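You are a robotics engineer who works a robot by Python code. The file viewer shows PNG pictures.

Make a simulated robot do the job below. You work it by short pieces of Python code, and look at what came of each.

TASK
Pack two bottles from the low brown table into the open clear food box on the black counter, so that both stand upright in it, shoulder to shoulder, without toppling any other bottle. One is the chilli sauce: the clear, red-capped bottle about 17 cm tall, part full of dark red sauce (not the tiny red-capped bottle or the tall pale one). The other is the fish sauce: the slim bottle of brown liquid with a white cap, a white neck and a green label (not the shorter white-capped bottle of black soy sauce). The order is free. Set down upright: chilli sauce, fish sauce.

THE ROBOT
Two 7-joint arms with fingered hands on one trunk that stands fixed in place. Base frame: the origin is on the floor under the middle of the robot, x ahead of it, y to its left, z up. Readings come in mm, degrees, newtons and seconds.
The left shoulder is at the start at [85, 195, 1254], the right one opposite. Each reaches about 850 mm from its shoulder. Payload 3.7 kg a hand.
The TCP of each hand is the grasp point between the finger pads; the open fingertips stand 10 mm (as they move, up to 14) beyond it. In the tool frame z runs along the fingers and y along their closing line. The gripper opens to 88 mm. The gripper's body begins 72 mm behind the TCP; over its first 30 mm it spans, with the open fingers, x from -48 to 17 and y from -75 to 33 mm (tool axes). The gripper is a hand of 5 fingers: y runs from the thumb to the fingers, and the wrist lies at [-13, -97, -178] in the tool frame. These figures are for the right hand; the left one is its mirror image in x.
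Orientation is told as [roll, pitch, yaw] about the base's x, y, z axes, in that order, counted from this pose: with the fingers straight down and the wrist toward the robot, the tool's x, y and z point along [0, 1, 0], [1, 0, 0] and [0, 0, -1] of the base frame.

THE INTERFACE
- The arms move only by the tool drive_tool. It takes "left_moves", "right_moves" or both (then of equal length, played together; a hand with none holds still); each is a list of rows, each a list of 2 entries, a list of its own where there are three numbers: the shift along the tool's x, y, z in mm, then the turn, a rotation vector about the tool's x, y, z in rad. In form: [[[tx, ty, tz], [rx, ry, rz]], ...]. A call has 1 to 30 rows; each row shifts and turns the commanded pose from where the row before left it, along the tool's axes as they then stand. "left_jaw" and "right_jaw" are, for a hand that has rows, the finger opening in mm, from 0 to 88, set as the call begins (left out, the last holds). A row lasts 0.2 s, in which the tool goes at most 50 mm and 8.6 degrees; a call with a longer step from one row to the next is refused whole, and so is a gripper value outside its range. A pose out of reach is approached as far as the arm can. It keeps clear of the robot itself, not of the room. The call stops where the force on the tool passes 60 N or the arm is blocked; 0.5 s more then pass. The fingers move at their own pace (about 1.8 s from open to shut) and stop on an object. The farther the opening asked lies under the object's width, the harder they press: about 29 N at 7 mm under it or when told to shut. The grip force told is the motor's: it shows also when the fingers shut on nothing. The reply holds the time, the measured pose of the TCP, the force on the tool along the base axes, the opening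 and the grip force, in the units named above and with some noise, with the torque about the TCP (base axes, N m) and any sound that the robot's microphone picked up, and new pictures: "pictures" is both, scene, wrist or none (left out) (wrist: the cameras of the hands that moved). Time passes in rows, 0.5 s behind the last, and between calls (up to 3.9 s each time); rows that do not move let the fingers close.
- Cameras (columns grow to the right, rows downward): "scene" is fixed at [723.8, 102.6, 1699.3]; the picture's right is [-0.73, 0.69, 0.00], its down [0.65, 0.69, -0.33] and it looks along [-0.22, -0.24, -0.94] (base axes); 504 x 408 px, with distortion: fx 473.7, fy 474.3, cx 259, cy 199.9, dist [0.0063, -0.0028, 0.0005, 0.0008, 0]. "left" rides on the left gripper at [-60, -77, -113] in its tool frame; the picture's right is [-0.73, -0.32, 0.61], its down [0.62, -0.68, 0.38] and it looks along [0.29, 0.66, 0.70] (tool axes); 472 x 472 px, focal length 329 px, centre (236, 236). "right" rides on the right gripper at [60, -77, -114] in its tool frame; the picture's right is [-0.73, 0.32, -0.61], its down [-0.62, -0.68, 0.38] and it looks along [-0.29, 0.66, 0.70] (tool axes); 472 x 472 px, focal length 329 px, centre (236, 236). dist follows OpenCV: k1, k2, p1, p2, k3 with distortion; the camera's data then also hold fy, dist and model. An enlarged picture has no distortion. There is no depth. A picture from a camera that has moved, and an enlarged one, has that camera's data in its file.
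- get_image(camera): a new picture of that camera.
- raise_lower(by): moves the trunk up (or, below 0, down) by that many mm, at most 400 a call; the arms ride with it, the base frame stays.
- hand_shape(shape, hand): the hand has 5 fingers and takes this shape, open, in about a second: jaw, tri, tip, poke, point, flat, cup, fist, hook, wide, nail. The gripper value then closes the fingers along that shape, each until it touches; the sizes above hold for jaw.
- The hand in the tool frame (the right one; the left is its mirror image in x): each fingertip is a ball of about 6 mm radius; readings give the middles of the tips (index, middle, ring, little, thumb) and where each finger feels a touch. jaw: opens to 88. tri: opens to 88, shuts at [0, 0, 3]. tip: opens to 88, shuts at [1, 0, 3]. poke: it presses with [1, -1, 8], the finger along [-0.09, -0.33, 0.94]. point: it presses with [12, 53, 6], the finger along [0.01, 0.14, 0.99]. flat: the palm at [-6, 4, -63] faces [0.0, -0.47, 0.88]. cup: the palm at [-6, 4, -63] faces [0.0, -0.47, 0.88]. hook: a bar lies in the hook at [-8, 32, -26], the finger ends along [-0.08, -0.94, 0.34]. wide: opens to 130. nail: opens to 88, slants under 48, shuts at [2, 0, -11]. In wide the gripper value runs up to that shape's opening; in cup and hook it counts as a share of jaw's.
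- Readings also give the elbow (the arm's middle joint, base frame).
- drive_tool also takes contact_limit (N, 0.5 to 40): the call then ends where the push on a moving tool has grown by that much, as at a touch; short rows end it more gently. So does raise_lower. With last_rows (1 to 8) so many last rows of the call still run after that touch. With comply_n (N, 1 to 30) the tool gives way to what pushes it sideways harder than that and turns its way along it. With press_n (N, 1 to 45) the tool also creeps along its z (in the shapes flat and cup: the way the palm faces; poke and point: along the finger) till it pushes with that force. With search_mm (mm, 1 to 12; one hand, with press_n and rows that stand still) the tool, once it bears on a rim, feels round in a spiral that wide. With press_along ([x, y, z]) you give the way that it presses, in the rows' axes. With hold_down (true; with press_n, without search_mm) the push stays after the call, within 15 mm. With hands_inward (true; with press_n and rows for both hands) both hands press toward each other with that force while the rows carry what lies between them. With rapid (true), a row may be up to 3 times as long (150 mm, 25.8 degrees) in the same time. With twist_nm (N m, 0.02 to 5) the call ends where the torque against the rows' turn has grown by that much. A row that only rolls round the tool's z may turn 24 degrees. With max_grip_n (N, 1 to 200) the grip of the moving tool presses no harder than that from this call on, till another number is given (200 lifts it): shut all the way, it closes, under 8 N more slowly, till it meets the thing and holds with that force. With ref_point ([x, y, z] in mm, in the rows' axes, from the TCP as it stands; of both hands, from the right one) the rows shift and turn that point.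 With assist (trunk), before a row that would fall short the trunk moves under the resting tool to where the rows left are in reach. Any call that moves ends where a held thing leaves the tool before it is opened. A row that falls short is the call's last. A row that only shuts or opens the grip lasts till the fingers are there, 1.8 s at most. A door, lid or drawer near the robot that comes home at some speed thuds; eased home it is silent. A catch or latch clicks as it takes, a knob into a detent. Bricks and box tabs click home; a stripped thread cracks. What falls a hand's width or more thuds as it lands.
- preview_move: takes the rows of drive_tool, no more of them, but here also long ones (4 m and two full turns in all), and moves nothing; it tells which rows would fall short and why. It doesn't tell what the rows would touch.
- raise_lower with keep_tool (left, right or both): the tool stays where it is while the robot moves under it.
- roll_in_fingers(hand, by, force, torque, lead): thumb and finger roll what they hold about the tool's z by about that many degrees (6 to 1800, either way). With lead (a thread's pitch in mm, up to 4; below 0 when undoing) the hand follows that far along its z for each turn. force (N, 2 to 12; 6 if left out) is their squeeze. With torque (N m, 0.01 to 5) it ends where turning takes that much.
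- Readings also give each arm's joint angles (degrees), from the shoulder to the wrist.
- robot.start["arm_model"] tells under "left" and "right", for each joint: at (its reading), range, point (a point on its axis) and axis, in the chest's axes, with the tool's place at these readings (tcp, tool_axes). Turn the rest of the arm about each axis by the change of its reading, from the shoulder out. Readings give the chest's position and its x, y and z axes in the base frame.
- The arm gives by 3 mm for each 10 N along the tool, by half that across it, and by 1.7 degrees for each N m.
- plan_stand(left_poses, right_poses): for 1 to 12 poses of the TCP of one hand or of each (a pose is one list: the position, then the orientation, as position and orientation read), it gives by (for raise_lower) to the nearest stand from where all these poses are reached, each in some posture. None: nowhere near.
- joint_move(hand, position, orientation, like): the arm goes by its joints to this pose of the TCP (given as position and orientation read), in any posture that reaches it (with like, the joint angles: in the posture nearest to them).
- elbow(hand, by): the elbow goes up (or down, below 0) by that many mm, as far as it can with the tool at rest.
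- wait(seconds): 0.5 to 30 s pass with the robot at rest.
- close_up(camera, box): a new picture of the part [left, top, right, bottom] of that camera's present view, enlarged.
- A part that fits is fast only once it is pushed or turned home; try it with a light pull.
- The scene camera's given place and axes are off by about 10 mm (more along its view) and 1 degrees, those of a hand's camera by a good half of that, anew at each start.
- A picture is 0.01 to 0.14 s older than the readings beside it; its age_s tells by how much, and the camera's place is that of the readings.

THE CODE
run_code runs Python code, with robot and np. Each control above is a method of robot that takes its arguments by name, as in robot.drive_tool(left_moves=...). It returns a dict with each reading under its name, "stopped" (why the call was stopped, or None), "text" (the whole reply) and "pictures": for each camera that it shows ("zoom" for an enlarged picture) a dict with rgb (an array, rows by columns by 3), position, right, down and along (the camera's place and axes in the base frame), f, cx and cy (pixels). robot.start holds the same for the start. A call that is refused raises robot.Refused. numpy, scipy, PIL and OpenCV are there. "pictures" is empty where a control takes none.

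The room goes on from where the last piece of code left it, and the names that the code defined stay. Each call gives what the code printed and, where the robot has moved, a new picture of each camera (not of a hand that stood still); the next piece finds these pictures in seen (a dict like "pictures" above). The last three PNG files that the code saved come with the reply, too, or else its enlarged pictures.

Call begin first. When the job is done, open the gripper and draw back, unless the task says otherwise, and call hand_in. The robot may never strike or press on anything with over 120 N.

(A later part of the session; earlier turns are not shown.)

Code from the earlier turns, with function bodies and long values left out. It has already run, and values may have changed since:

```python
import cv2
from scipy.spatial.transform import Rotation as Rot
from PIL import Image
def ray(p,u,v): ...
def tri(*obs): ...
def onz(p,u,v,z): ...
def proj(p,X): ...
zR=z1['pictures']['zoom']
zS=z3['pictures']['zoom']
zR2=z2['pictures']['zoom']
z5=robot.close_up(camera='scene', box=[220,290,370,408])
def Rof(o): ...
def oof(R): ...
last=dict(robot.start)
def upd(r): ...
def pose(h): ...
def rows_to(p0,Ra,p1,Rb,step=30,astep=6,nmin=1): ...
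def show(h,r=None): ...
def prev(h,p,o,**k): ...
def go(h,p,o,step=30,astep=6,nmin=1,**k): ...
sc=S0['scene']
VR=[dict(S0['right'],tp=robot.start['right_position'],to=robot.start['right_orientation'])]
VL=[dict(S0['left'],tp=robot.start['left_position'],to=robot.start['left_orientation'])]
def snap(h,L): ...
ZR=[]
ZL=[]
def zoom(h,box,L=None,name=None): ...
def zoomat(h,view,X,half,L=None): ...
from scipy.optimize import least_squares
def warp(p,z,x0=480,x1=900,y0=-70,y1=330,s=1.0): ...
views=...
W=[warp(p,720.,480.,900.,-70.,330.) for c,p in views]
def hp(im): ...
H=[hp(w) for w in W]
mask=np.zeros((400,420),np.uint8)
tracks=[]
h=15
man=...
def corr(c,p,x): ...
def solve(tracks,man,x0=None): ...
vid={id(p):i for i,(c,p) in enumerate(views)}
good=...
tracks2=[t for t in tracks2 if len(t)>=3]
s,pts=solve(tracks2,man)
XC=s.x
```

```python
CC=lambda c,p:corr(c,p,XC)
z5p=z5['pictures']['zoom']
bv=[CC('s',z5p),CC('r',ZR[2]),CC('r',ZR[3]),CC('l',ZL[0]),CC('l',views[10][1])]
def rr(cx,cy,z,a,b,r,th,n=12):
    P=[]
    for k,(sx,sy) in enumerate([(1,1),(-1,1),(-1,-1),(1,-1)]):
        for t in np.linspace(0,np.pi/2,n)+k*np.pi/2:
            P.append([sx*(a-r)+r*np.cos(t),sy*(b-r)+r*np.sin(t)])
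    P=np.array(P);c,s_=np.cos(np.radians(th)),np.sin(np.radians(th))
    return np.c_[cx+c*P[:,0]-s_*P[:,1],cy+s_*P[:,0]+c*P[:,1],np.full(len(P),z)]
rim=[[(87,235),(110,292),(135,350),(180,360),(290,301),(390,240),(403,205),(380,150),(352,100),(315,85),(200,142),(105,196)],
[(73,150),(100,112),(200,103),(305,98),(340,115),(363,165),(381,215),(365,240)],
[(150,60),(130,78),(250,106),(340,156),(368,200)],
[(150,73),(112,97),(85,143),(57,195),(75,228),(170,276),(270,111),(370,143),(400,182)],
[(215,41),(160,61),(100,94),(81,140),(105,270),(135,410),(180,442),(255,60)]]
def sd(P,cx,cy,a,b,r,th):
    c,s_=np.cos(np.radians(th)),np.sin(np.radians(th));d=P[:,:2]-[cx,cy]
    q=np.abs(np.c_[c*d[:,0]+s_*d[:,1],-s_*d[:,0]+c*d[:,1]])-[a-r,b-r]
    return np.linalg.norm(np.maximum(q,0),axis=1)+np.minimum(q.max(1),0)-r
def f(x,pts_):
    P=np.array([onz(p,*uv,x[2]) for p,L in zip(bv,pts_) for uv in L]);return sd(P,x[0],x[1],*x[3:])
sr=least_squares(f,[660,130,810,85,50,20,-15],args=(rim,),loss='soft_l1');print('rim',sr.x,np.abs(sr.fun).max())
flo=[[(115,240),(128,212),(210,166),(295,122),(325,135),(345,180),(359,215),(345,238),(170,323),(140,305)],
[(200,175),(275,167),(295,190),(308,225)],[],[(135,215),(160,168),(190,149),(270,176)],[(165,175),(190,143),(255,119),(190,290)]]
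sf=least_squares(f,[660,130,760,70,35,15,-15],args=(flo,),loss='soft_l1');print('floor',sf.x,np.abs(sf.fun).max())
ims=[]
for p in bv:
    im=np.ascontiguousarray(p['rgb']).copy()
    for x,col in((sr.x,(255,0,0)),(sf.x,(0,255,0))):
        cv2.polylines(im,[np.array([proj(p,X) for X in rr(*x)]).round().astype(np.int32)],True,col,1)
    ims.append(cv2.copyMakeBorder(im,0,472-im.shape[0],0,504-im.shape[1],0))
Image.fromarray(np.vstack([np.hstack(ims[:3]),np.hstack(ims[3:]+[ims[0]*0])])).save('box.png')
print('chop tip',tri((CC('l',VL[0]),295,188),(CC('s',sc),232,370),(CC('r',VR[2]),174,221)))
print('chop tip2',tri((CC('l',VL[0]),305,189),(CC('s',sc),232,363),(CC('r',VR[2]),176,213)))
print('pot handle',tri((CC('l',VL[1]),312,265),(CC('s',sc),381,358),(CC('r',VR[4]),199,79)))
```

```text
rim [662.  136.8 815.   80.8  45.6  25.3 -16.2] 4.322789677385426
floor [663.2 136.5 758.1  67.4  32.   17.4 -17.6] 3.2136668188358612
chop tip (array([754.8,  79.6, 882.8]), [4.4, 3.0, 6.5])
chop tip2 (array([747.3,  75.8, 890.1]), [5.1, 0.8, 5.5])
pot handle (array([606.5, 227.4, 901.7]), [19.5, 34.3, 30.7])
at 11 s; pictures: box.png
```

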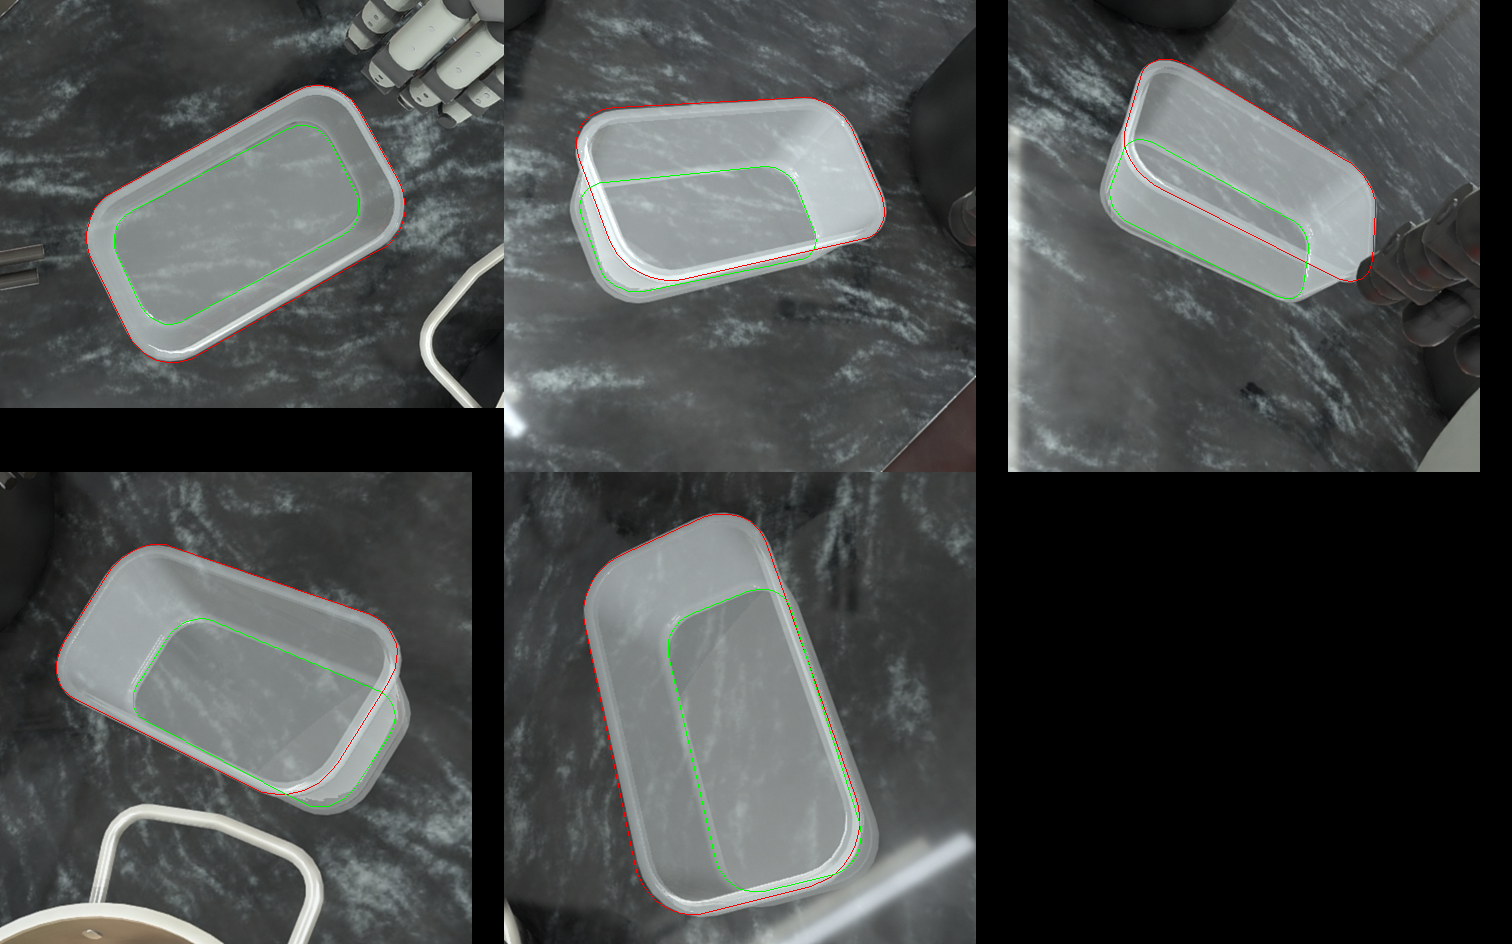

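```python
def circ(c,z,r,n=48):
    t=np.linspace(0,2*np.pi,n);return np.c_[c[0]+r*np.cos(t),c[1]+r*np.sin(t),np.full(n,z)]
def overlay(ps,curves,name,sc_=1.5):
    ims=[]
    for p in ps:
        im=cv2.resize(np.ascontiguousarray(p['rgb']),None,fx=sc_,fy=sc_,interpolation=cv2.INTER_CUBIC)
        for Cc,col in curves:
            cv2.polylines(im,[((np.array([proj(p,X) for X in Cc]))*sc_*16).round().astype(np.int32)],True,col,1,cv2.LINE_AA,4)
        ims.append(cv2.copyMakeBorder(im,0,int(472*sc_)-im.shape[0],0,int(504*sc_)-im.shape[1],0))
    if len(ims)>2:
        if len(ims)%2: ims.append(ims[0]*0)
        out=np.vstack([np.hstack(ims[i:i+2]) for i in range(0,len(ims),2)])
    else: out=np.hstack(ims)
    Image.fromarray(out).save(name)
ch=pts['chilli'][0];fi=pts['fish'][0]
G=(0,255,0);B=(0,128,255);Y=(255,255,0)
cur=[(circ(ch,711,18.5),G),(circ(ch,691,18.5),G),(circ(ch,542,27),Y),(circ(ch,640,27),B),(circ(fi,760,14.5),G),(circ(fi,742,14.5),G),(circ(fi,542,31),Y),(circ(fi,660,31),B)]
overlay([CC('s',zS),CC('r',zR),CC('r',ZR[0]),CC('l',ZL[1])],cur,'bot.png')
```

```text
at 11 s; pictures: bot.png
```

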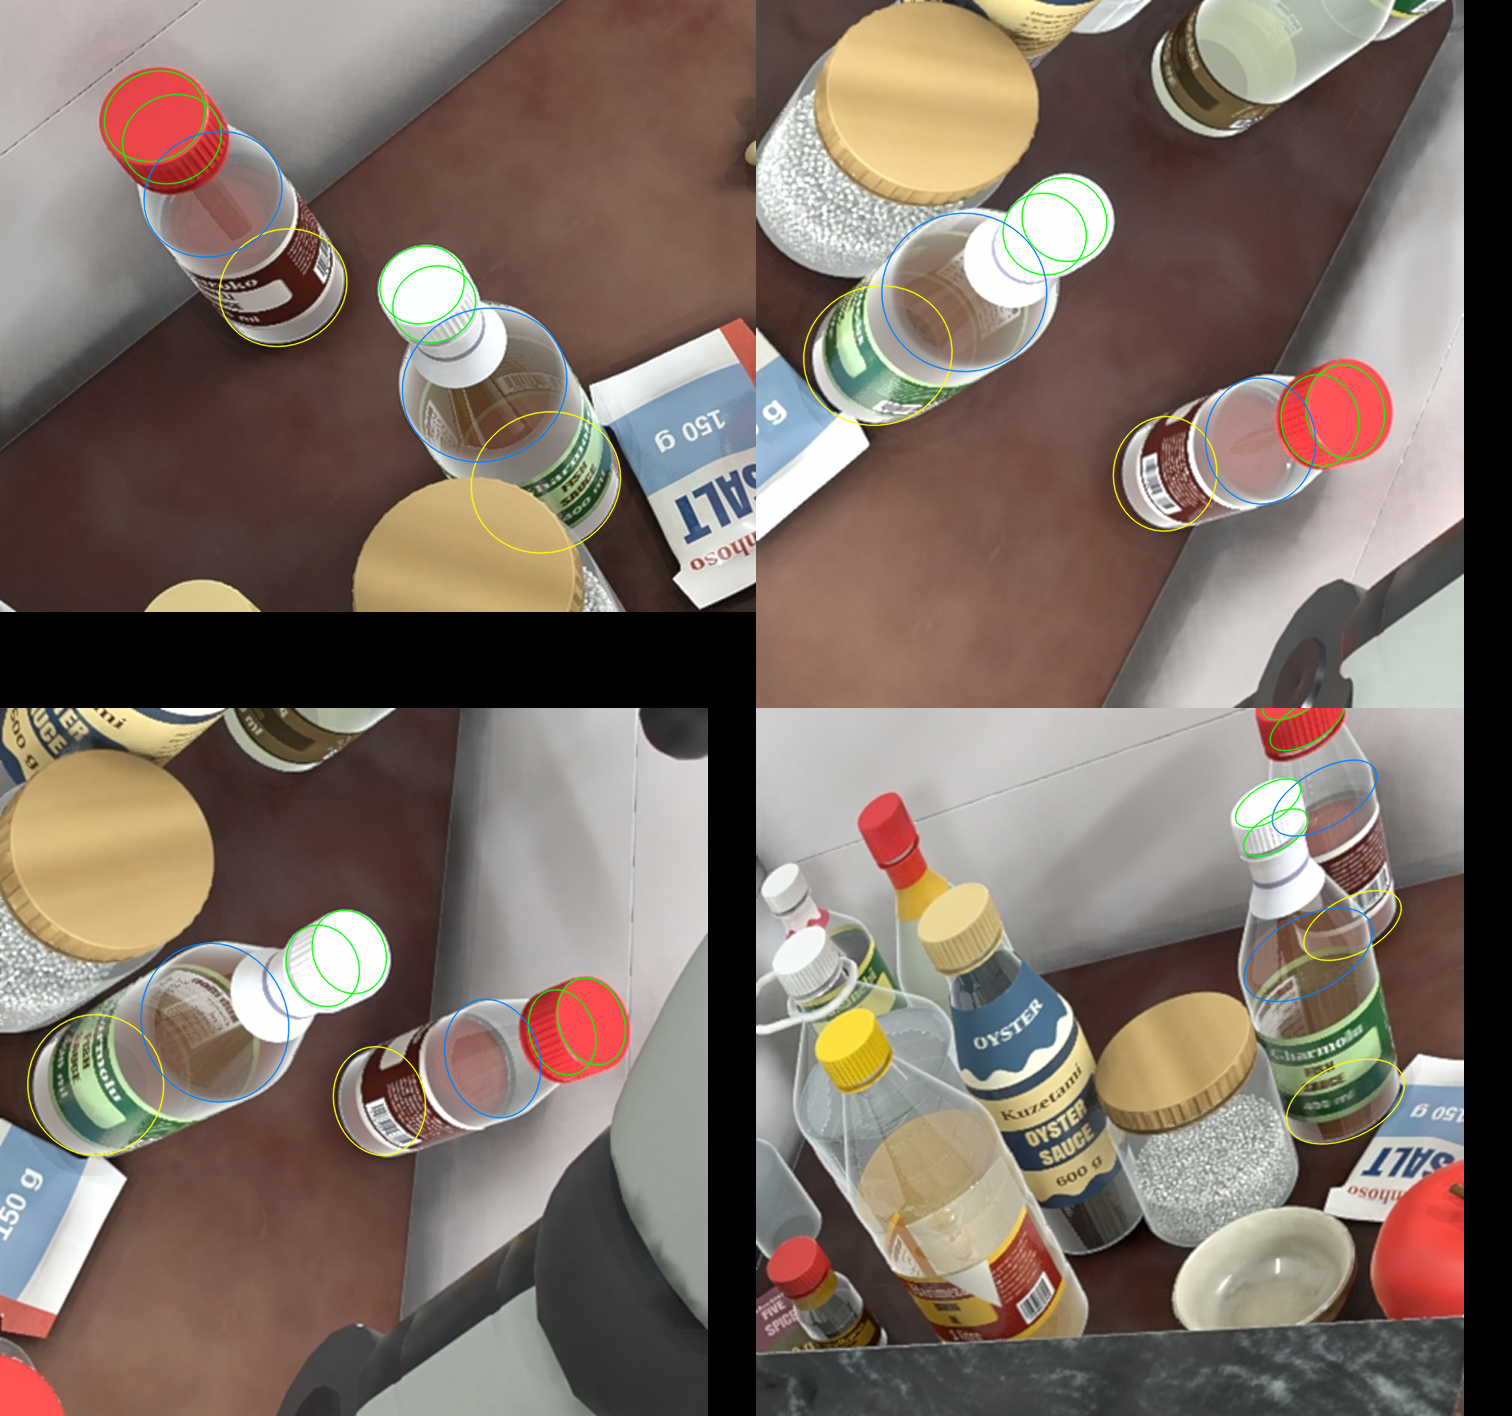

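```python
scc=CC('s',sc)
for uv in [(400,3),(330,62),(228,150)]: print('wall/floor',onz(scc,*uv,0))
go('right',[540,-330,1120],[0,0,-10])
r=upd(robot.hand_shape(shape='tri',hand='right'));print(r['right_fingertips'])
r=upd(robot.raise_lower(by=-100));print(r['text'])
```

```text
wall/floor [-769.9 -527.3    0. ]
wall/floor [-327.3 -533.5   -0. ]
wall/floor [ 254.3 -535.3    0. ]
t 13.9 stopped stopped in row 9 (right hand): the arm was blocked; the commanded pose is now the measured one right [533.4, -236.1, 1087.1] [0.4, -0.4, 11.1] F [-0.4, -0.2, -0.2] T [-0.06, -0.04, 0.0] w 87.9 g 0.1 elb [235.0, -479.1, 1168.0] q [60.0, 62.6, -44.0, 121.8, 59.3, -79.3, 38.8]
[[7.4, 48.2, 2.1], [-7.1, 50.2, 3.1], [-21.5, -6.2, -42.1], [-30.8, -7.3, -45.4], [-0.1, -49.2, 1.5]]
t: 15.8
left_position: [482.0, 333.9, 1153.7]
left_orientation: [-0.6, 0.5, -40.0]
left_wrist_force: [-0.7, -0.5, -0.2]
left_torque: [-0.02, 0.06, -0.02]
left_gripper_width: 87.4
left_grip_force: 0.1
left_shape: jaw
left_fingertips: [[-4.6, 48.4, 1.4], [8.8, 49.4, 2.5], [23.2, 50.0, 0.3], [35.7, 49.1, -16.1], [-0.1, -50.2, 0.2]]
left_joint angles: [43.0, 64.0, 0.1, 114.9, 89.1, -95.6, -7.0]
left_elbow: [201.2, 496.5, 1133.4]
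right_position: [538.2, -235.6, 1063.0]
right_orientation: [0.8, 0.4, 11.2]
right_wrist_force: [-0.2, 0.0, 0.4]
right_torque: [0.03, 0.01, -0.04]
right_gripper_width: 86.0
right_grip_force: 0.1
right_shape: tri
right_fingertips: [[7.4, 48.2, 2.1], [-7.1, 50.2, 3.1], [-21.1, -6.5, -45.7], [-30.0, -7.0, -51.5], [-0.1, -49.2, 1.5]]
right_joint angles: [57.9, 62.1, -40.2, 123.2, 58.7, -80.5, 38.5]
right_elbow: [242.3, -481.6, 1140.8]
the right forearm leant on something, up to 38 N
trunk travel left (down, up): [-255.0, 160.0]
chest position: [77.1, 2.4, 1240.0]
chest axes: [[0.988, -0.0002, -0.1545], [-0.0001, 1.0, -0.0019], [0.1545, 0.0019, 0.988]]
hardest press of base, trunk or arm so far: 39 N
stops so far: 2
stopped: the arm was blocked (no touch is felt); the commanded pose is now the measured one
at 16 s; hardest press of base, trunk or arm so far: 39 N; pictures: scene, right, left
```

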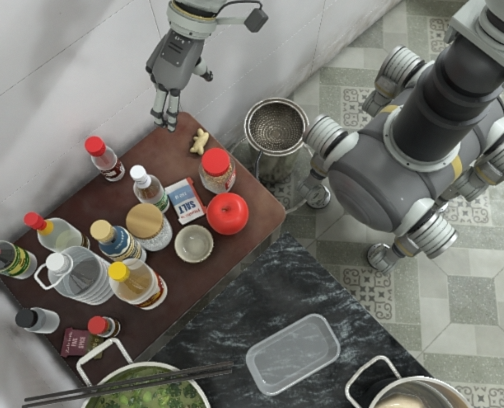

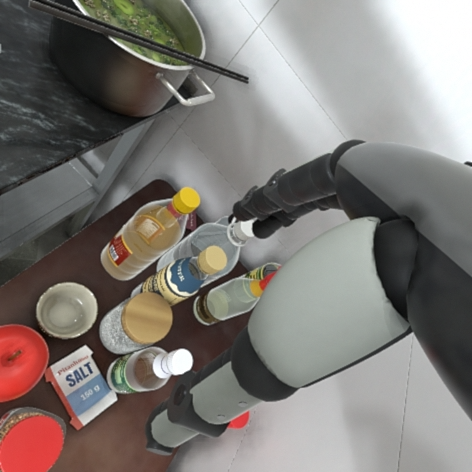

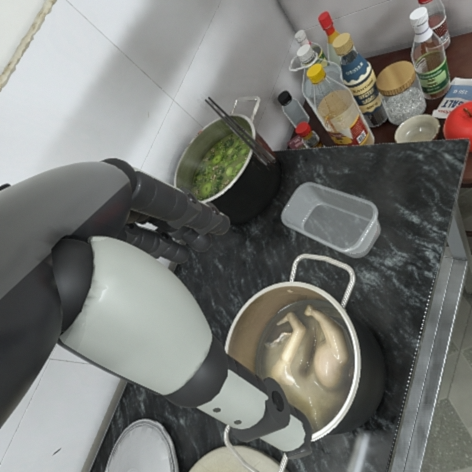

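```python
r=upd(robot.elbow(hand='right',by=-130));print(r['text'])
```

```text
t: 17.4
left_position: [481.6, 330.6, 1154.6]
left_orientation: [-0.5, 0.5, -40.0]
left_wrist_force: [-0.2, -0.3, -0.1]
left_torque: [-0.01, -0.02, 0.02]
left_gripper_width: 87.4
left_grip_force: 0.3
left_shape: jaw
left_fingertips: [[-4.6, 48.4, 1.4], [8.8, 49.4, 2.5], [23.2, 50.0, 0.3], [35.7, 49.1, -16.1], [-0.1, -50.2, 0.2]]
left_joint angles: [42.9, 64.0, 0.1, 115.0, 89.0, -95.5, -6.9]
left_elbow: [201.2, 495.8, 1132.1]
right_position: [536.4, -237.7, 1061.6]
right_orientation: [0.8, 0.4, 11.2]
right_wrist_force: [-0.3, 0.2, -0.1]
right_torque: [0.0, 0.0, -0.01]
right_gripper_width: 86.0
right_grip_force: 0.1
right_shape: tri
right_fingertips: [[7.4, 48.2, 2.1], [-7.1, 50.2, 3.1], [-21.1, -6.5, -45.7], [-30.0, -7.0, -51.5], [-0.1, -49.2, 1.5]]
right_joint angles: [39.8, 34.1, -6.9, 123.3, 41.9, -105.8, 17.9]
right_elbow: [264.5, -378.6, 1016.9]
the right forearm leant on something, up to 17 N
trunk travel left (down, up): [-255.0, 160.0]
chest position: [76.5, 0.5, 1240.1]
chest axes: [[0.9882, 0.0, -0.1534], [0.0, 1.0, 0.0002], [0.1534, -0.0002, 0.9882]]
hardest press of base, trunk or arm so far: 39 N
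stops so far: 2
at 17 s; hardest press of base, trunk or arm so far: 39 N; pictures: scene
```

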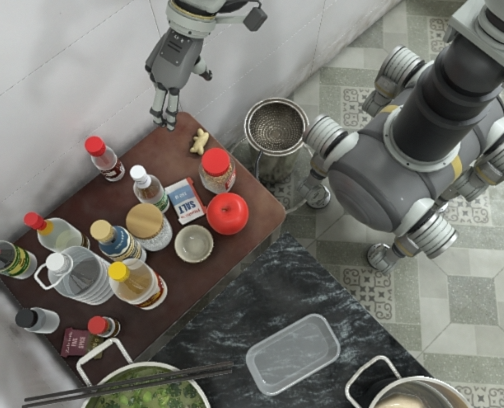

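```python
def ony(p,u,v,y):
    o,d=ray(p,u,v);return o+d*(y-o[1])/d[1]
def warpy(p,y,x0=200,x1=1100,z0=300,z1=1000,s=1.5):
    X,Z=np.meshgrid(np.arange(x0,x1,s),np.arange(z1,z0,-s))
    D=np.stack([X,np.full_like(X,y),Z],-1)-p['position']
    zz=D@p['along'];u=p['cx']+p['f']*(D@p['right'])/zz;v=p['cy']+p.get('fy',p['f'])*(D@p['down'])/zz
    return cv2.remap(np.ascontiguousarray(p['rgb']),u.astype(np.float32),v.astype(np.float32),cv2.INTER_CUBIC)
for y in (-520,-535,-550,-565):
    print(y,'horiz joint z: scene',ony(CC('s',zS),0,103,y),ony(CC('s',zS),135,0,y),'left',ony(CC('l',ZL[1]),30,90,y),ony(CC('l',ZL[1]),300,18,y),'right',ony(CC('r',ZR[0]),423,100,y),ony(CC('r',zR2),330,28,y))
ims=[warpy(p,-540.,200.,1100.,300.,1000.) for p in (scc,CC('r',VR[0]),CC('r',VR[1]),CC('l',VL[1]))]
Image.fromarray(np.vstack([np.hstack(ims[:2]),np.hstack(ims[2:])])).save('wall.png')
AM=robot.start['arm_model']
def fk(q,cp,cR,h='right'):
    m=AM[h];R=np.eye(3);t=np.zeros(3);P=[]
    for i in range(7):
        p=np.array(m['point'][i]);P.append(R@p+t)
        Ri=Rot.from_rotvec(np.array(m['axis'][i])*np.radians(q[i]-m['at'][i])).as_matrix()
        t=R@(p-Ri@p)+t;R=R@Ri
    tcp=R@np.array(m['tcp'])+t;Rt=R@np.array(m['tool_axes']).T
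    return cp+cR@tcp,cR@Rt,np.array([cp+cR@p for p in P])
def chest(): return np.array(last['chest position']),np.array(last['chest axes']).T
p,R,P=fk(last['right_joint angles'],*chest());print(p,oof(R));print(P)
```

```text
-520 horiz joint z: scene [ 708.9 -520.   710.3] [ 615.5 -520.   708. ] left [ 992.7 -520.   708.7] [ 719.2 -520.   685. ] right [ 745.3 -520.   704.3] [1500.8 -520.   289. ]
-535 horiz joint z: scene [ 708.7 -535.   686.5] [ 613.  -535.   684.1] left [1003.3 -535.   698.5] [ 725.1 -535.   674.3] right [ 756.5 -535.   686.3] [1567.6 -535.   232.2]
-550 horiz joint z: scene [ 708.5 -550.   662.6] [ 610.6 -550.   660.1] left [1013.9 -550.   688.2] [ 730.9 -550.   663.7] right [ 767.6 -550.   668.4] [1634.5 -550.   175.4]
-565 horiz joint z: scene [ 708.3 -565.   638.7] [ 608.1 -565.   636.2] left [1024.6 -565.   678. ] [ 736.7 -565.   653.1] right [ 778.8 -565.   650.4] [1701.3 -565.   118.5]
[ 536.7 -237.2 1061.8] [ 0.8  0.4 11.1]
[[  96.3 -124.5 1237. ]
 [  96.3 -194.5 1237. ]
 [ 138.8 -250.4 1166.1]
 [ 264.7 -378.  1014.2]
 [ 339.8 -352.  1079.5]
 [ 445.5 -270.4 1240.1]
 [ 477.6 -263.5 1195.9]]
at 17 s; hardest press of base, trunk or arm so far: 39 N; pictures: wall.png
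```

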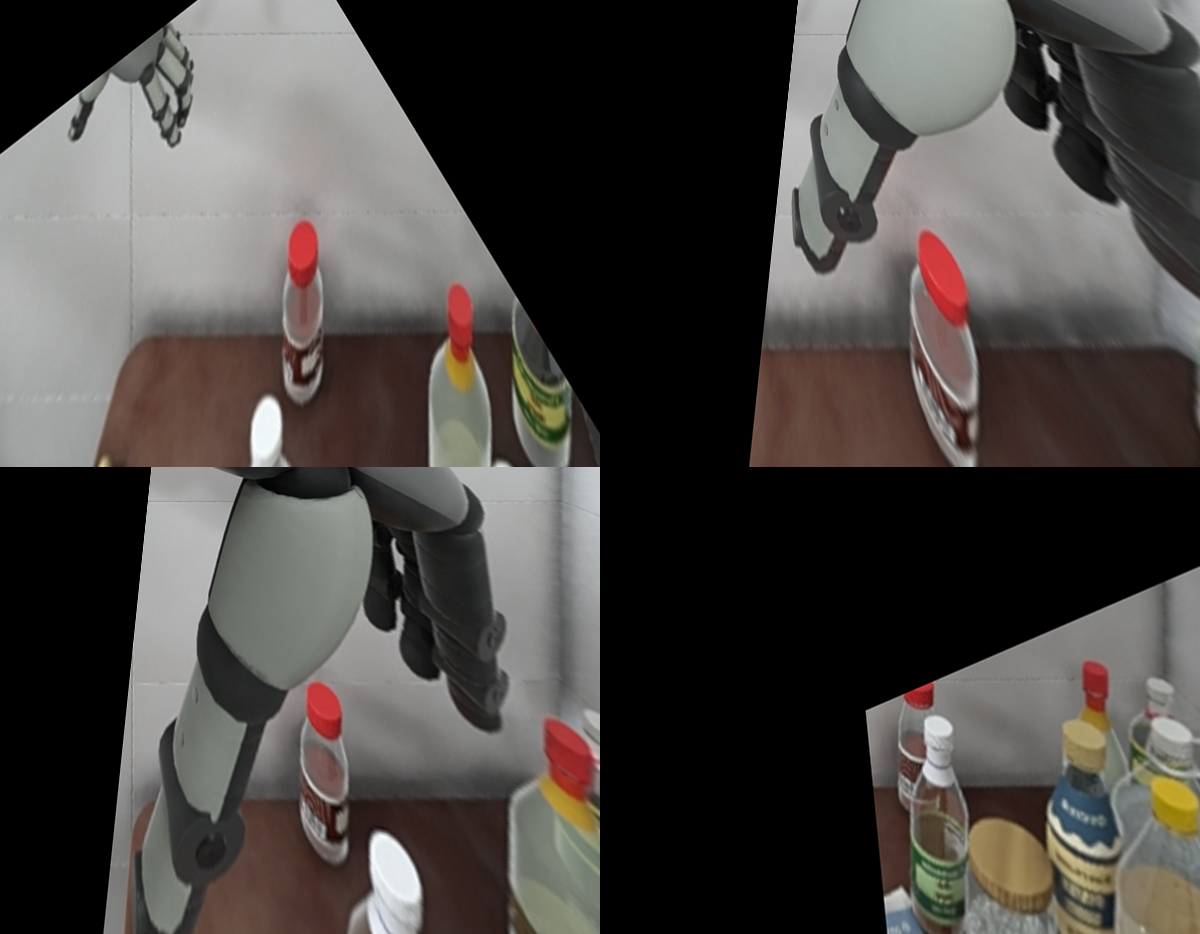

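```python
oc=[-20,0,8]
print(robot.plan_stand(right_poses=[[658,-493,700]+oc])['text'])
print(robot.plan_stand(right_poses=[[634,-348,748,0,0,0]])['text'])
print(robot.plan_stand(right_poses=[[631,146,915,-20,0,20],[631,146,1010,-20,0,20]])['text'])
print(robot.plan_stand(right_poses=[[690,128,962,0,0,20],[690,128,1050,0,0,20]])['text'])
r=prev('right',[658,-493,700],oc,step=50);print(r.keys())
```

```text
by: -200.0
by: -100.0
by: -100.0
by: -100.0
every row is in reach
right fingertips at the last pose, as now bent (base frame): [[706.0, -482.0, 697.0], [709.0, -495.0, 700.0], [653.0, -499.0, 751.0], [653.0, -505.0, 760.0], [609.0, -502.0, 700.0]]
dict_keys(['stopped', 'text', 'every row is in reach', 'right fingertips at the last pose, as now bent (base frame)', 'pictures'])
at 17 s; hardest press of base, trunk or arm so far: 39 N; pictures: scene
```

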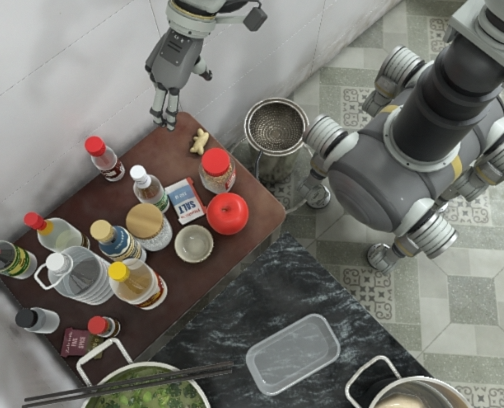

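```python
r=upd(robot.raise_lower(by=-80));show('right');show('left');print(chest(), r['trunk travel left (down, up)'])
p,R,P=fk(last['right_joint angles'],*chest());print(P[1],P[3],P[5])
for tp,o in (([658,-493,700],oc),([658,-493,800],oc),([631,146,915],[-20,0,20]),([634,-348,748],[0,0,0]),([690,128,962],[0,0,20])):
    w=np.array(tp)+Rof(o)@[-13,-97,-178];print(w,np.linalg.norm(w-P[1]))
```

```text
t 18.9 stopped None right [535.2, -238.6, 984.6] [0.5, 0.0, 11.0] F [-0.6, -0.8, 0.4] T [-0.01, -0.01, 0.0] w 86.0 g 0.0 elb [285.3, -432.4, 952.8] q [46.0, 46.0, -5.7, 136.5, 51.2, -103.2, 29.6]
t 18.9 stopped None left [480.4, 330.6, 1077.9] [-0.4, 0.7, -40.1] F [-0.5, 0.5, 0.4] T [-0.03, 0.0, 0.04] w 87.4 g 0.0 elb [202.2, 514.7, 1066.0] q [30.8, 71.7, 24.3, 125.7, 97.6, -91.5, -4.0]
(array([ 138.8,    0.5, 1162. ]), array([[ 0.9,  0. ,  0.4],
       [ 0. ,  1. ,  0. ],
       [-0.4,  0. ,  0.9]])) [-175.0, 240.0]
[ 157.4 -194.5 1154.6] [ 280.6 -431.8  954.2] [ 441.2 -270.2 1162.5]
[ 555.2 -458.3  871.7] 554.8523773740307
[ 555.2 -458.3  971.7] 511.1581656887022
[ 523.2  158.6 1086.7] 512.9146223624339
[ 537. -361.  926.] 473.38412599494717
[ 603.3   82.6 1140. ] 525.2051027815247
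at 19 s; hardest press of base, trunk or arm so far: 39 N; pictures: scene, right, left
```

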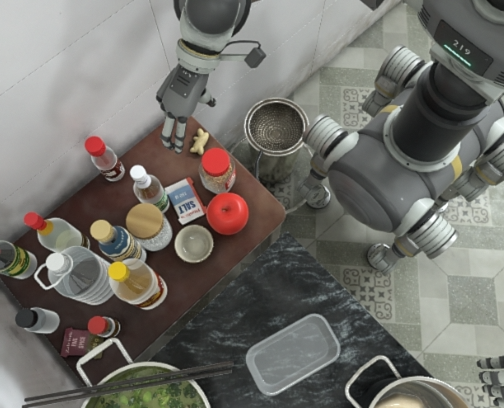

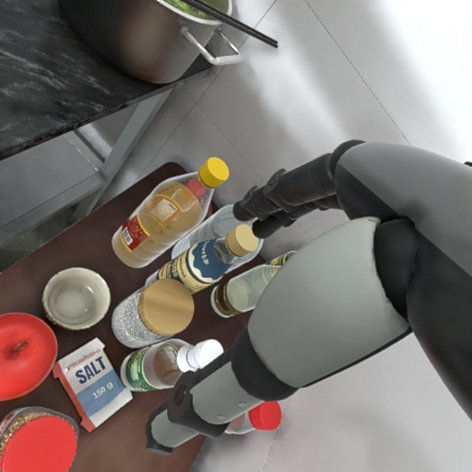

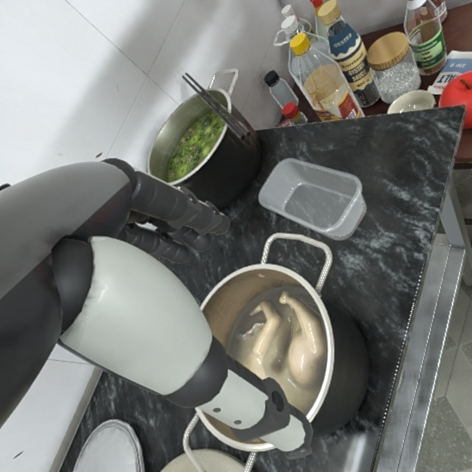

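```python
rng=np.array(AM['right']['range'])
def ik_elb(p,o,ey,q0,cp=None,cR=None):
    if cp is None: cp,cR=chest()
    Rt=Rof(o)
    def f(q):
        t,R,P=fk(q,cp,cR)
        return np.r_[t-p,Rot.from_matrix(R@Rt.T).as_rotvec()*300,(P[3][1]-ey)*0.3]
    s=least_squares(f,np.clip(q0,rng[:,0]+1,rng[:,1]-1),bounds=(rng[:,0],rng[:,1]))
    return s.x,fk(s.x,cp,cR)[2][3],np.abs(s.fun[:6]).max()
q0=np.array(last['right_joint angles'])
for p,o in (([640,-250,900],oc),([650,-400,860],oc),([658,-493,800],oc),([658,-493,700],oc),([634,-348,748],[0,0,0]),([634,-348,900],[0,0,0]),([634,-200,1040],[0,0,0])):
    for ey in (-300,-360,-420):
        print(p,ey,*ik_elb(np.array(p,float),o,ey,q0))
```

```text
[640, -250, 900] -300 [ 45.6  19.4 -10.3 116.3   5.  -99.   -2.6] [ 312.2 -300.   877.9] 2.2737367544323206e-13
[640, -250, 900] -360 [ 49.4  31.7 -20.9 116.3  14.3 -96.7  11. ] [ 316.4 -360.   911.7] 1.1368683772161603e-12
[640, -250, 900] -420 [ 59.8  45.8 -39.  116.3  25.  -90.8  27.5] [ 327.2 -420.   975.8] 6.068190969713258e-14
[650, -400, 860] -300 [ 41.9  17.1  15.5 103.7  10.3 -86.1 -28.4] [ 293.4 -300.   868.2] 2.636043708078185e-13
[650, -400, 860] -360 [ 39.4  29.3   5.7 103.7  18.7 -82.7 -15.4] [ 273.6 -360.   888.6] 3.865352482534945e-12
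[650, -400, 860] -420 [ 39.5  43.2  -6.5 103.7  26.9 -76.9  -1.4] [ 260.6 -420.   930.7] 1.7053025658242404e-13
[658, -493, 800] -300 [ 45.3  15.9  29.3  85.5  12.4 -73.7 -46.4] [ 308.  -300.   875.6] 4.547473508864641e-13
[658, -493, 800] -360 [ 39.8  28.4  15.7  85.5  22.6 -69.3 -31.8] [ 274.4 -360.   888.9] 2.8421709430404007e-13
[658, -493, 800] -420 [ 37.3  42.6   0.3  85.5  32.1 -62.2 -16.8] [ 252.1 -420.   927. ] 6.821210263296962e-12
[658, -493, 700] -300 [ 41.6  16.1  27.   71.4  15.5 -56.4 -47.9] [ 290.1 -300.   866.7] 2.2737367544323206e-13
[658, -493, 700] -360 [ 37.1  29.1   8.6  71.4  24.9 -51.3 -30.9] [ 262.8 -360.   884.1] 1.1561018002119316e-13
[658, -493, 700] -420 [ 38.   43.9 -14.1  71.4  33.2 -43.4 -11.8] [ 254.1 -420.   927.8] 1.7053025658242404e-13
[634, -348, 748] -300 [ 32.3  17.4  12.   95.9  21.7 -73.2 -10. ] [ 244.2 -300.   849.7] 2.2737367544323206e-13
[634, -348, 748] -360 [ 30.8  29.8   0.4  95.9  28.6 -67.5   2.9] [ 232.7 -360.   874.3] 7.958078640513122e-13
[634, -348, 748] -420 [ 33.1  44.  -15.1  96.   34.9 -59.3  17.5] [ 234.2 -420.   920.3] 3.410605131648481e-13
[634, -348, 900] -300 [ 45.4  17.   16.5 108.9  20.1 -99.7  -9.4] [ 310.6 -300.   877. ] 2.2737367544323206e-13
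[634, -348, 900] -360 [ 42.6  29.1   7.7 108.9  30.1 -94.    2.7] [ 288.1 -360.   895.4] 4.547473508864641e-13
[634, -348, 900] -420 [ 41.9  42.9  -2.9 108.9  39.7 -85.5  14.8] [ 269.9 -420.   935.2] 5.684341886080802e-14
[634, -200, 1040] -300 [  68.4   26.4  -16.2  116.9   31.4 -115.    28.1] [ 396.7 -335.   968.5] 3.852947430457334
[634, -200, 1040] -360 [  70.9   31.7  -21.   117.2   37.1 -113.1   33.8] [ 394.5 -360.   987.1] 6.821210263296962e-13
[634, -200, 1040] -420 [  81.4   45.8  -39.   117.2   50.4 -100.9   47. ] [ 381.  -420.  1050.7] 1.1368683772161603e-13
at 19 s; hardest press of base, trunk or arm so far: 39 N; pictures: none, as the robot has not moved
```

```python
from scipy.spatial.transform import Slerp
class Halt(Exception): pass
def chk(r):
    if r.get('stopped') or 'leant' in r['text']:
        print(r['text']);raise Halt(r.get('stopped'))
def tuck(lim=-400,by=-50):
    if last['right_elbow'][1]<lim:
        r=upd(robot.elbow(hand='right',by=by));chk(r);print(' tuck ->',r['right_elbow'])
        if r['right_elbow'][1]<-440: raise Halt('elbow out')
def sgo(p,o,seg=50,step=17,lim=-400,h='right',**k):
    p=np.array(p,float);p0,Ra=pose(h);Rb=Rof(o)
    ang=np.degrees(Rot.from_matrix(Ra.T@Rb).magnitude())
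    n=max(1,int(np.ceil(np.linalg.norm(p-p0)/seg)),int(np.ceil(ang/12)))
    sl=Slerp([0,1],Rot.from_matrix([Ra,Rb]))
    for i in range(1,n+1):
        if h=='right': tuck(lim)
        a,Rc=pose(h)
        rows=rows_to(a,Rc,p0+(p-p0)*i/n,sl(i/n).as_matrix(),step,4)
        r=upd(robot.drive_tool(**{h+'_moves':rows},**k));chk(r)
        print('  ',r[h+'_position'],r[h+'_orientation'],'elb',r[h+'_elbow'],'F',r[h+'_wrist_force'])
    show(h,r);return r
sgo([620,-280,900],oc)
```

```text
tuck -> [300.4, -366.8, 904.4]
   [562.0, -254.5, 953.8] [-6.5, 0.4, 10.2] elb [283.6, -417.6, 935.0] F [-0.3, -0.1, 0.7]
 tuck -> [296.6, -350.0, 889.1]
   [592.0, -267.3, 927.8] [-13.5, 0.4, 9.2] elb [292.0, -370.9, 897.7] F [-0.3, 0.1, 0.1]
   [620.6, -280.2, 900.2] [-19.9, -0.2, 7.6] elb [292.1, -370.9, 901.4] F [1.0, -0.1, 0.0]
t 24.1 stopped None right [620.6, -280.2, 900.2] [-19.9, -0.2, 7.6] F [1.0, -0.1, 0.0] T [-0.03, 0.01, -0.02] w 86.0 g 0.1 elb [292.1, -370.9, 901.4] q [43.7, 32.8, -13.4, 120.6, 15.5, -96.9, 7.2]
at 24 s; hardest press of base, trunk or arm so far: 39 N; pictures: scene, right
```

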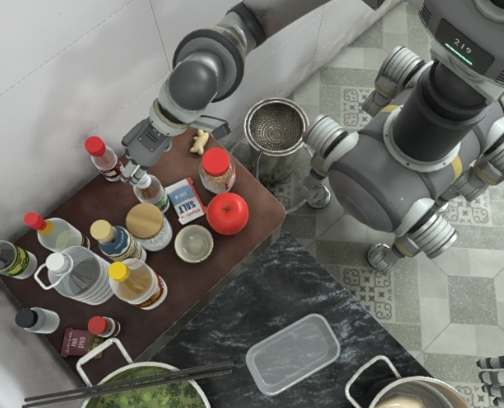

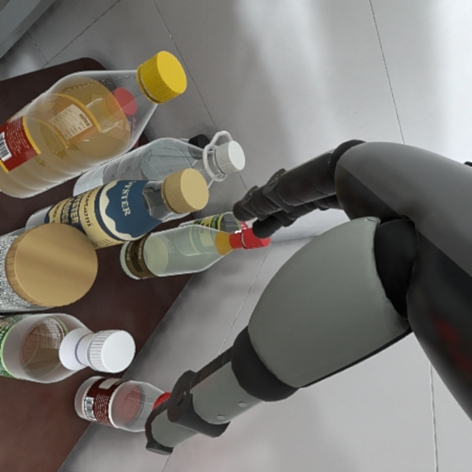

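```python
Z=[[0,0,0],[0,0,0]]
for w in (40,31,66):
    r=upd(robot.drive_tool(right_moves=[Z],right_jaw=w));chk(r);print(w,r['right_gripper_width'],r['right_fingertips'])
snap('right',VR)
sgo([655,-450,810],oc)
v=snap('right',VR);zoomat('right',CC('r',v),ch,70,ZR)
```

```text
40 39.9 [[7.5, 24.6, 2.5], [-8.2, 26.4, 2.7], [-20.9, -6.5, -47.0], [-31.2, -6.9, -51.5], [1.1, -26.6, 3.2]]
31 30.8 [[7.2, 21.0, 3.5], [-7.4, 21.2, 2.7], [-21.1, -5.9, -46.0], [-31.2, -6.9, -51.5], [0.0, -20.7, 2.3]]
66 64.1 [[7.0, 38.1, 4.6], [-7.4, 38.7, 2.9], [-21.1, -5.9, -46.0], [-31.2, -6.9, -51.5], [-0.5, -39.5, 2.0]]
   [627.5, -321.1, 877.8] [-19.9, -0.2, 7.6] elb [271.2, -388.8, 906.5] F [0.3, -0.5, 0.1]
   [639.0, -365.9, 854.2] [-19.8, -0.2, 8.0] elb [261.4, -397.7, 908.4] F [-1.3, -0.6, -0.1]
   [645.8, -407.5, 832.7] [-19.9, -0.2, 8.0] elb [251.0, -410.7, 916.4] F [0.6, 0.2, 0.9]
 tuck -> [269.5, -338.1, 872.4]
   [657.6, -451.9, 809.5] [-20.0, -0.2, 7.6] elb [267.9, -349.8, 877.8] F [0.1, -0.6, -0.3]
t 33.7 stopped None right [657.6, -451.9, 809.5] [-20.0, -0.2, 7.6] F [0.1, -0.6, -0.3] T [0.0, 0.02, -0.01] w 64.1 g 0.1 elb [267.9, -349.8, 877.8] q [37.9, 26.8, 12.5, 93.6, 19.3, -73.3, -25.1]
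at 34 s; hardest press of base, trunk or arm so far: 39 N; pictures: scene, right, 077_zoom.png
```

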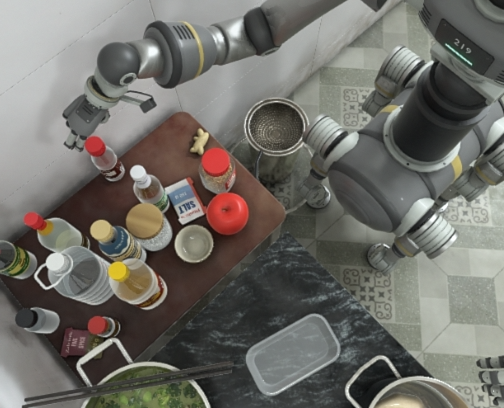

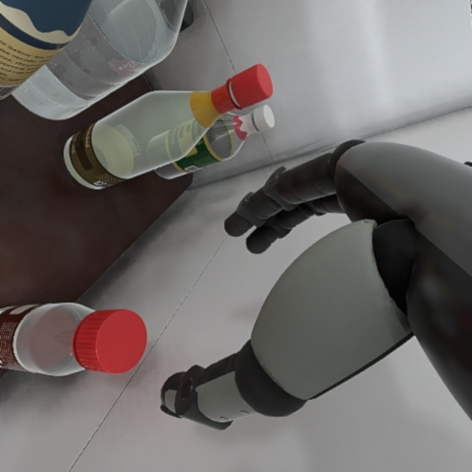

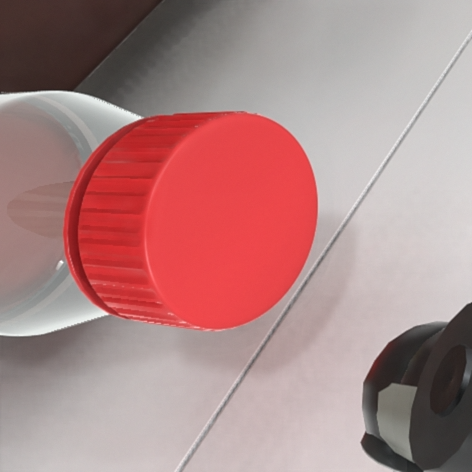

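```python
print(len(VR),len(ZR))
man['chilli'].append(('r',ZR[-1],(231,221)))
man['fish'].append(('r',VR[5],(119.5,351.5)))
man['jar'].append(('r',VR[5],(57,264)))
man['yellow'].append(('r',VR[5],(171,73.5)))
man['oyster'].append(('r',VR[5],(194.5,189.5)))
man['pale'].append(('r',VR[6],(266,80)))
s,pts=solve(tracks2,man,XC);XC=s.x
print(XC[:18].reshape(3,6),XC[18])
for k,v_ in pts.items():print(k,v_)
ch=pts['chilli'][0];fi=pts['fish'][0]
v=CC('r',VR[6]);tp,Rt=pose('right')
def ball(p,X,r=6):
    d=X-p['position'];d/=np.linalg.norm(d);a=np.cross(d,[0,0,1]);a/=np.linalg.norm(a);b=np.cross(d,a);t=np.linspace(0,2*np.pi,30)
    return X+r*(np.outer(np.cos(t),a)+np.outer(np.sin(t),b))
tips=[[7.2,37.6,3],[-7.4,38.7,2.9],[0,-39,2.3]]
cur=[(ball(v,tp+Rt@np.array(t)),G) for t in tips]+[(circ(ch,ch[2],19.5),G),(circ(ch,ch[2]-22,20),G),(circ(ch,640,27),B)]
overlay([v,CC('r',ZR[-1])],cur,'o.png')
for y in (-535,-540,-545): print(y,ony(CC('r',ZR[-1]),300,288,y),ony(CC('s',zS),0,103,y),ony(CC('r',ZR[0]),423,100,y))
```

```text
7 5
[[ -5.7  -6.   -9.   12.7   0.2 -14.5]
 [ -9.7   6.9   3.4   1.5  -4.4  14.5]
 [  3.3   2.8   1.3 -12.6  -5.9   3.7]] 753.8018356489657
chilli (array([ 659.1, -492.1,  707.1]), [0.6, 0.8, 1.4, 0.5])
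fish (array([ 635.1, -348.1,  757. ]), [0.3, 1.1, 1.9, 0.5, 1.1])
jar (array([ 688.2, -289.7,  664.3]), [2.0, 1.2, 2.0, 0.8])
yellow (array([ 790.8, -192.8,  815.4]), [1.2, 1.2, 0.9, 1.4, 0.5])
oyster (array([ 765.9, -284.7,  797. ]), [1.0, 0.6, 0.4, 0.7, 0.4])
pale (array([ 853.1, -402.6,  787.8]), [0.1, 0.3, 0.3, 0.2])
-535 [ 673.8 -535.   679.7] [ 709.6 -535.   681.8] [ 758.4 -535.   681.4]
-540 [ 676.9 -540.   672.8] [ 709.5 -540.   673.8] [ 762.2 -540.   675.3]
-545 [ 680.1 -545.   666. ] [ 709.4 -545.   665.9] [ 766.  -545.   669.3]
at 34 s; hardest press of base, trunk or arm so far: 39 N; pictures: o.png
```

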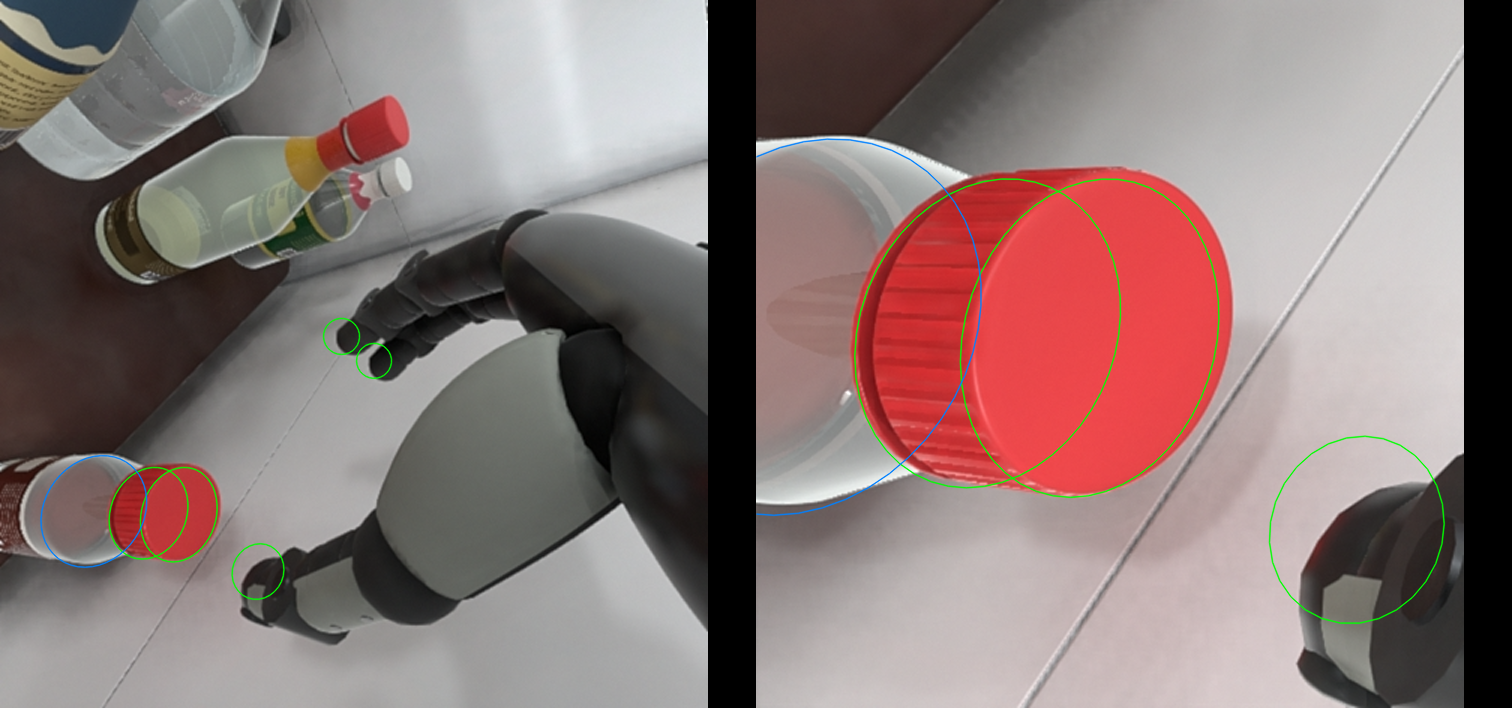

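```python
known=[]
v0=VR[6]
for t,uv in zip(tips,[(236,226),(258,242.5),(177,390)]): known.append(('r',v0,uv,np.array(v0['tp'])+Rof(v0['to'])@np.array(t)))
def solve(tracks,man,x0,known=()):
    def res(x,ret=False):
        cache={}
        def C(c,p):
            if id(p) not in cache: cache[id(p)]=corr(c,p,x)
            return cache[id(p)]
        out=[];pts={}
        for t in tracks:
            P=np.array([onz(C(c,p),*uv,x[18]) for c,p,uv in t]);out+=list(((P-P.mean(0))[:,:2]/4).ravel())
        for k,t in man.items():
            obs=[(C(c,p),*uv) for c,p,uv in t];X,e=tri(*obs);pts[k]=(X,e)
            for o in obs:
                a,d=ray(*o);out+=list(np.cross(X-a,d)/1.2)
        for i,(c,p,uv,X) in enumerate(known):
            a,d=ray(C(c,p),*uv);e=np.cross(X-a,d);out+=list(e/1.2);pts['k%d'%i]=round(float(np.linalg.norm(e)),1)
        out+=list(x[:18]/np.array([10,10,14,12,12,12]+[4,4,4,7,7,7]*2))
        return pts if ret else np.array(out)
    s=least_squares(res,x0,x_scale=5.)
    return s,res(s.x,True)
s,pts=solve(tracks2,man,XC,known);XC=s.x
print(XC[:18].reshape(3,6),XC[18])
for k,v_ in pts.items():print(k,v_)
ch=pts['chilli'][0];fi=pts['fish'][0]
```

```text
[[ -4.9  -3.  -13.3  10.6   1.9 -12.4]
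 [ -6.4   8.    6.2   4.9 -10.4  13.7]
 [  3.3   3.2   2.   -8.8  -5.6   2. ]] 750.411216059004
chilli (array([ 659.6, -492. ,  703.3]), [0.7, 0.7, 1.0, 0.6])
fish (array([ 635.4, -347.5,  753.2]), [0.1, 1.1, 1.7, 0.4, 1.3])
jar (array([ 688.6, -289.6,  659.2]), [1.8, 1.2, 1.9, 0.6])
yellow (array([ 790.8, -191.6,  811.2]), [1.0, 1.3, 0.6, 1.2, 0.5])
oyster (array([ 766.1, -283.6,  793. ]), [1.4, 0.6, 0.4, 0.8, 0.2])
pale (array([ 853.7, -401.5,  783.5]), [0.3, 0.5, 0.4, 0.5])
k0 0.8
k1 1.0
k2 1.8
at 34 s; hardest press of base, trunk or arm so far: 39 N; pictures: none, as the robot has not moved
```

```python
sgo([659.5,-470,775],oc,contact_limit=5)
sgo([659.5,-492,735],oc,contact_limit=4)
v=snap('right',VR);zoomat('right',CC('r',v),ch,110,ZR)
zs=zoomat('scene',CC('s',sc),[640,-480,740],60)
```

```text
[658.4, -466.3, 775.9] [-20.0, -0.1, 8.2] elb [266.5, -345.2, 877.6] F [0.1, -0.7, -0.2]
t 36.2 stopped None right [658.4, -466.3, 775.9] [-20.0, -0.1, 8.2] F [0.1, -0.7, -0.2] T [0.0, 0.0, -0.02] w 64.1 g 0.0 elb [266.5, -345.2, 877.6] q [37.1, 26.4, 13.6, 87.4, 20.6, -67.0, -28.8]
   [660.6, -492.6, 735.5] [-20.2, 0.2, 8.1] elb [268.7, -354.8, 876.8] F [-0.5, -0.1, 0.2]
t 38.6 stopped None right [660.6, -492.6, 735.5] [-20.2, 0.2, 8.1] F [-0.5, -0.1, 0.2] T [0.02, 0.0, 0.02] w 64.1 g 0.2 elb [268.7, -354.8, 876.8] q [37.7, 27.3, 13.4, 77.8, 22.6, -59.1, -32.8]
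at 39 s; hardest press of base, trunk or arm so far: 39 N; pictures: scene, right, 083_zoom.png, 084_zoom.png
```

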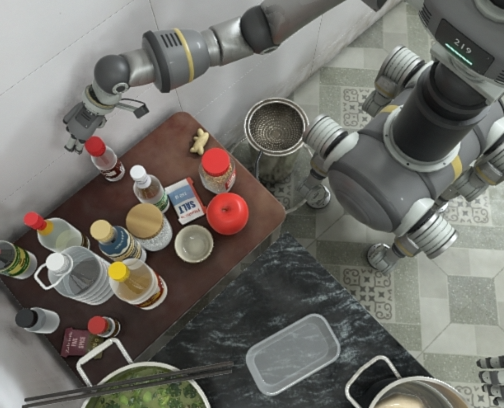

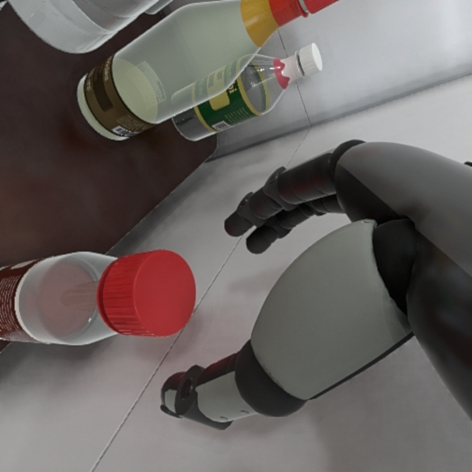

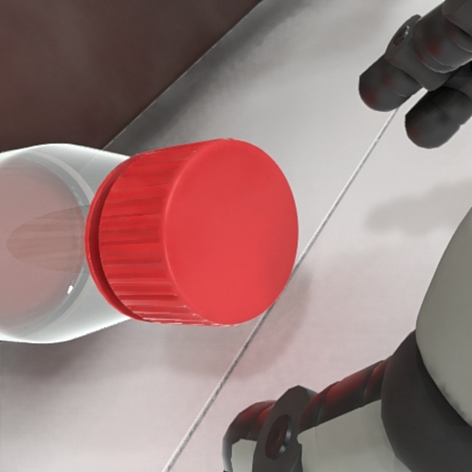

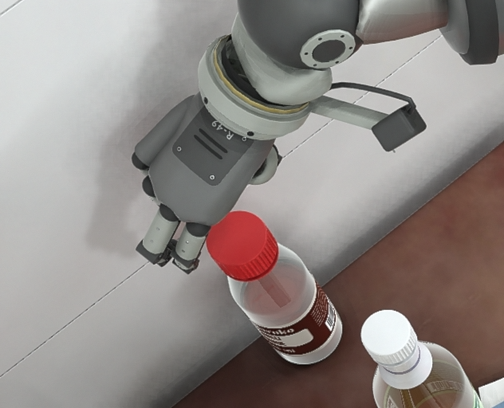

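```python
man['chilli'].append(('r',ZR[-1],(231,231)))
s,pts=solve(tracks2,man,XC,known);XC=s.x
print(XC[:18].reshape(3,6),XC[18])
for k,v_ in pts.items():print(k,v_)
ch=pts['chilli'][0];fi=pts['fish'][0]
tp,Rt=pose('right');v=CC('r',ZR[-1])
cur=[(ball(v,tp+Rt@np.array(t)),G) for t in tips]+[(circ(ch,ch[2],19.5),G),(circ(ch,ch[2]-22,20.3),G),(circ(ch,640,27),B),(circ(fi,fi[2],15),G)]
overlay([v,CC('s',zs)],cur,'o.png')
```

```text
[[ -5.2  -3.8 -13.1  11.5   1.5 -12.4]
 [ -6.6   8.    6.2   5.   -9.6  13.6]
 [  3.5   3.1   2.1  -8.8  -5.7   2. ]] 750.2659362781153
chilli (array([ 659.6, -491.5,  703.1]), [0.9, 0.8, 0.8, 0.6, 1.1])
fish (array([ 635.4, -347.3,  753.2]), [0.1, 1.1, 1.6, 0.4, 1.4])
jar (array([ 688.5, -289.4,  659.3]), [1.8, 1.2, 1.9, 0.7])
yellow (array([ 790.8, -191.5,  811.2]), [1.0, 1.2, 0.6, 1.2, 0.5])
oyster (array([ 766.1, -283.5,  793. ]), [1.4, 0.6, 0.4, 0.7, 0.2])
pale (array([ 853.7, -401.4,  783.4]), [0.2, 0.5, 0.4, 0.3])
k0 0.8
k1 1.1
k2 1.7
at 39 s; hardest press of base, trunk or arm so far: 39 N; pictures: o.png
```

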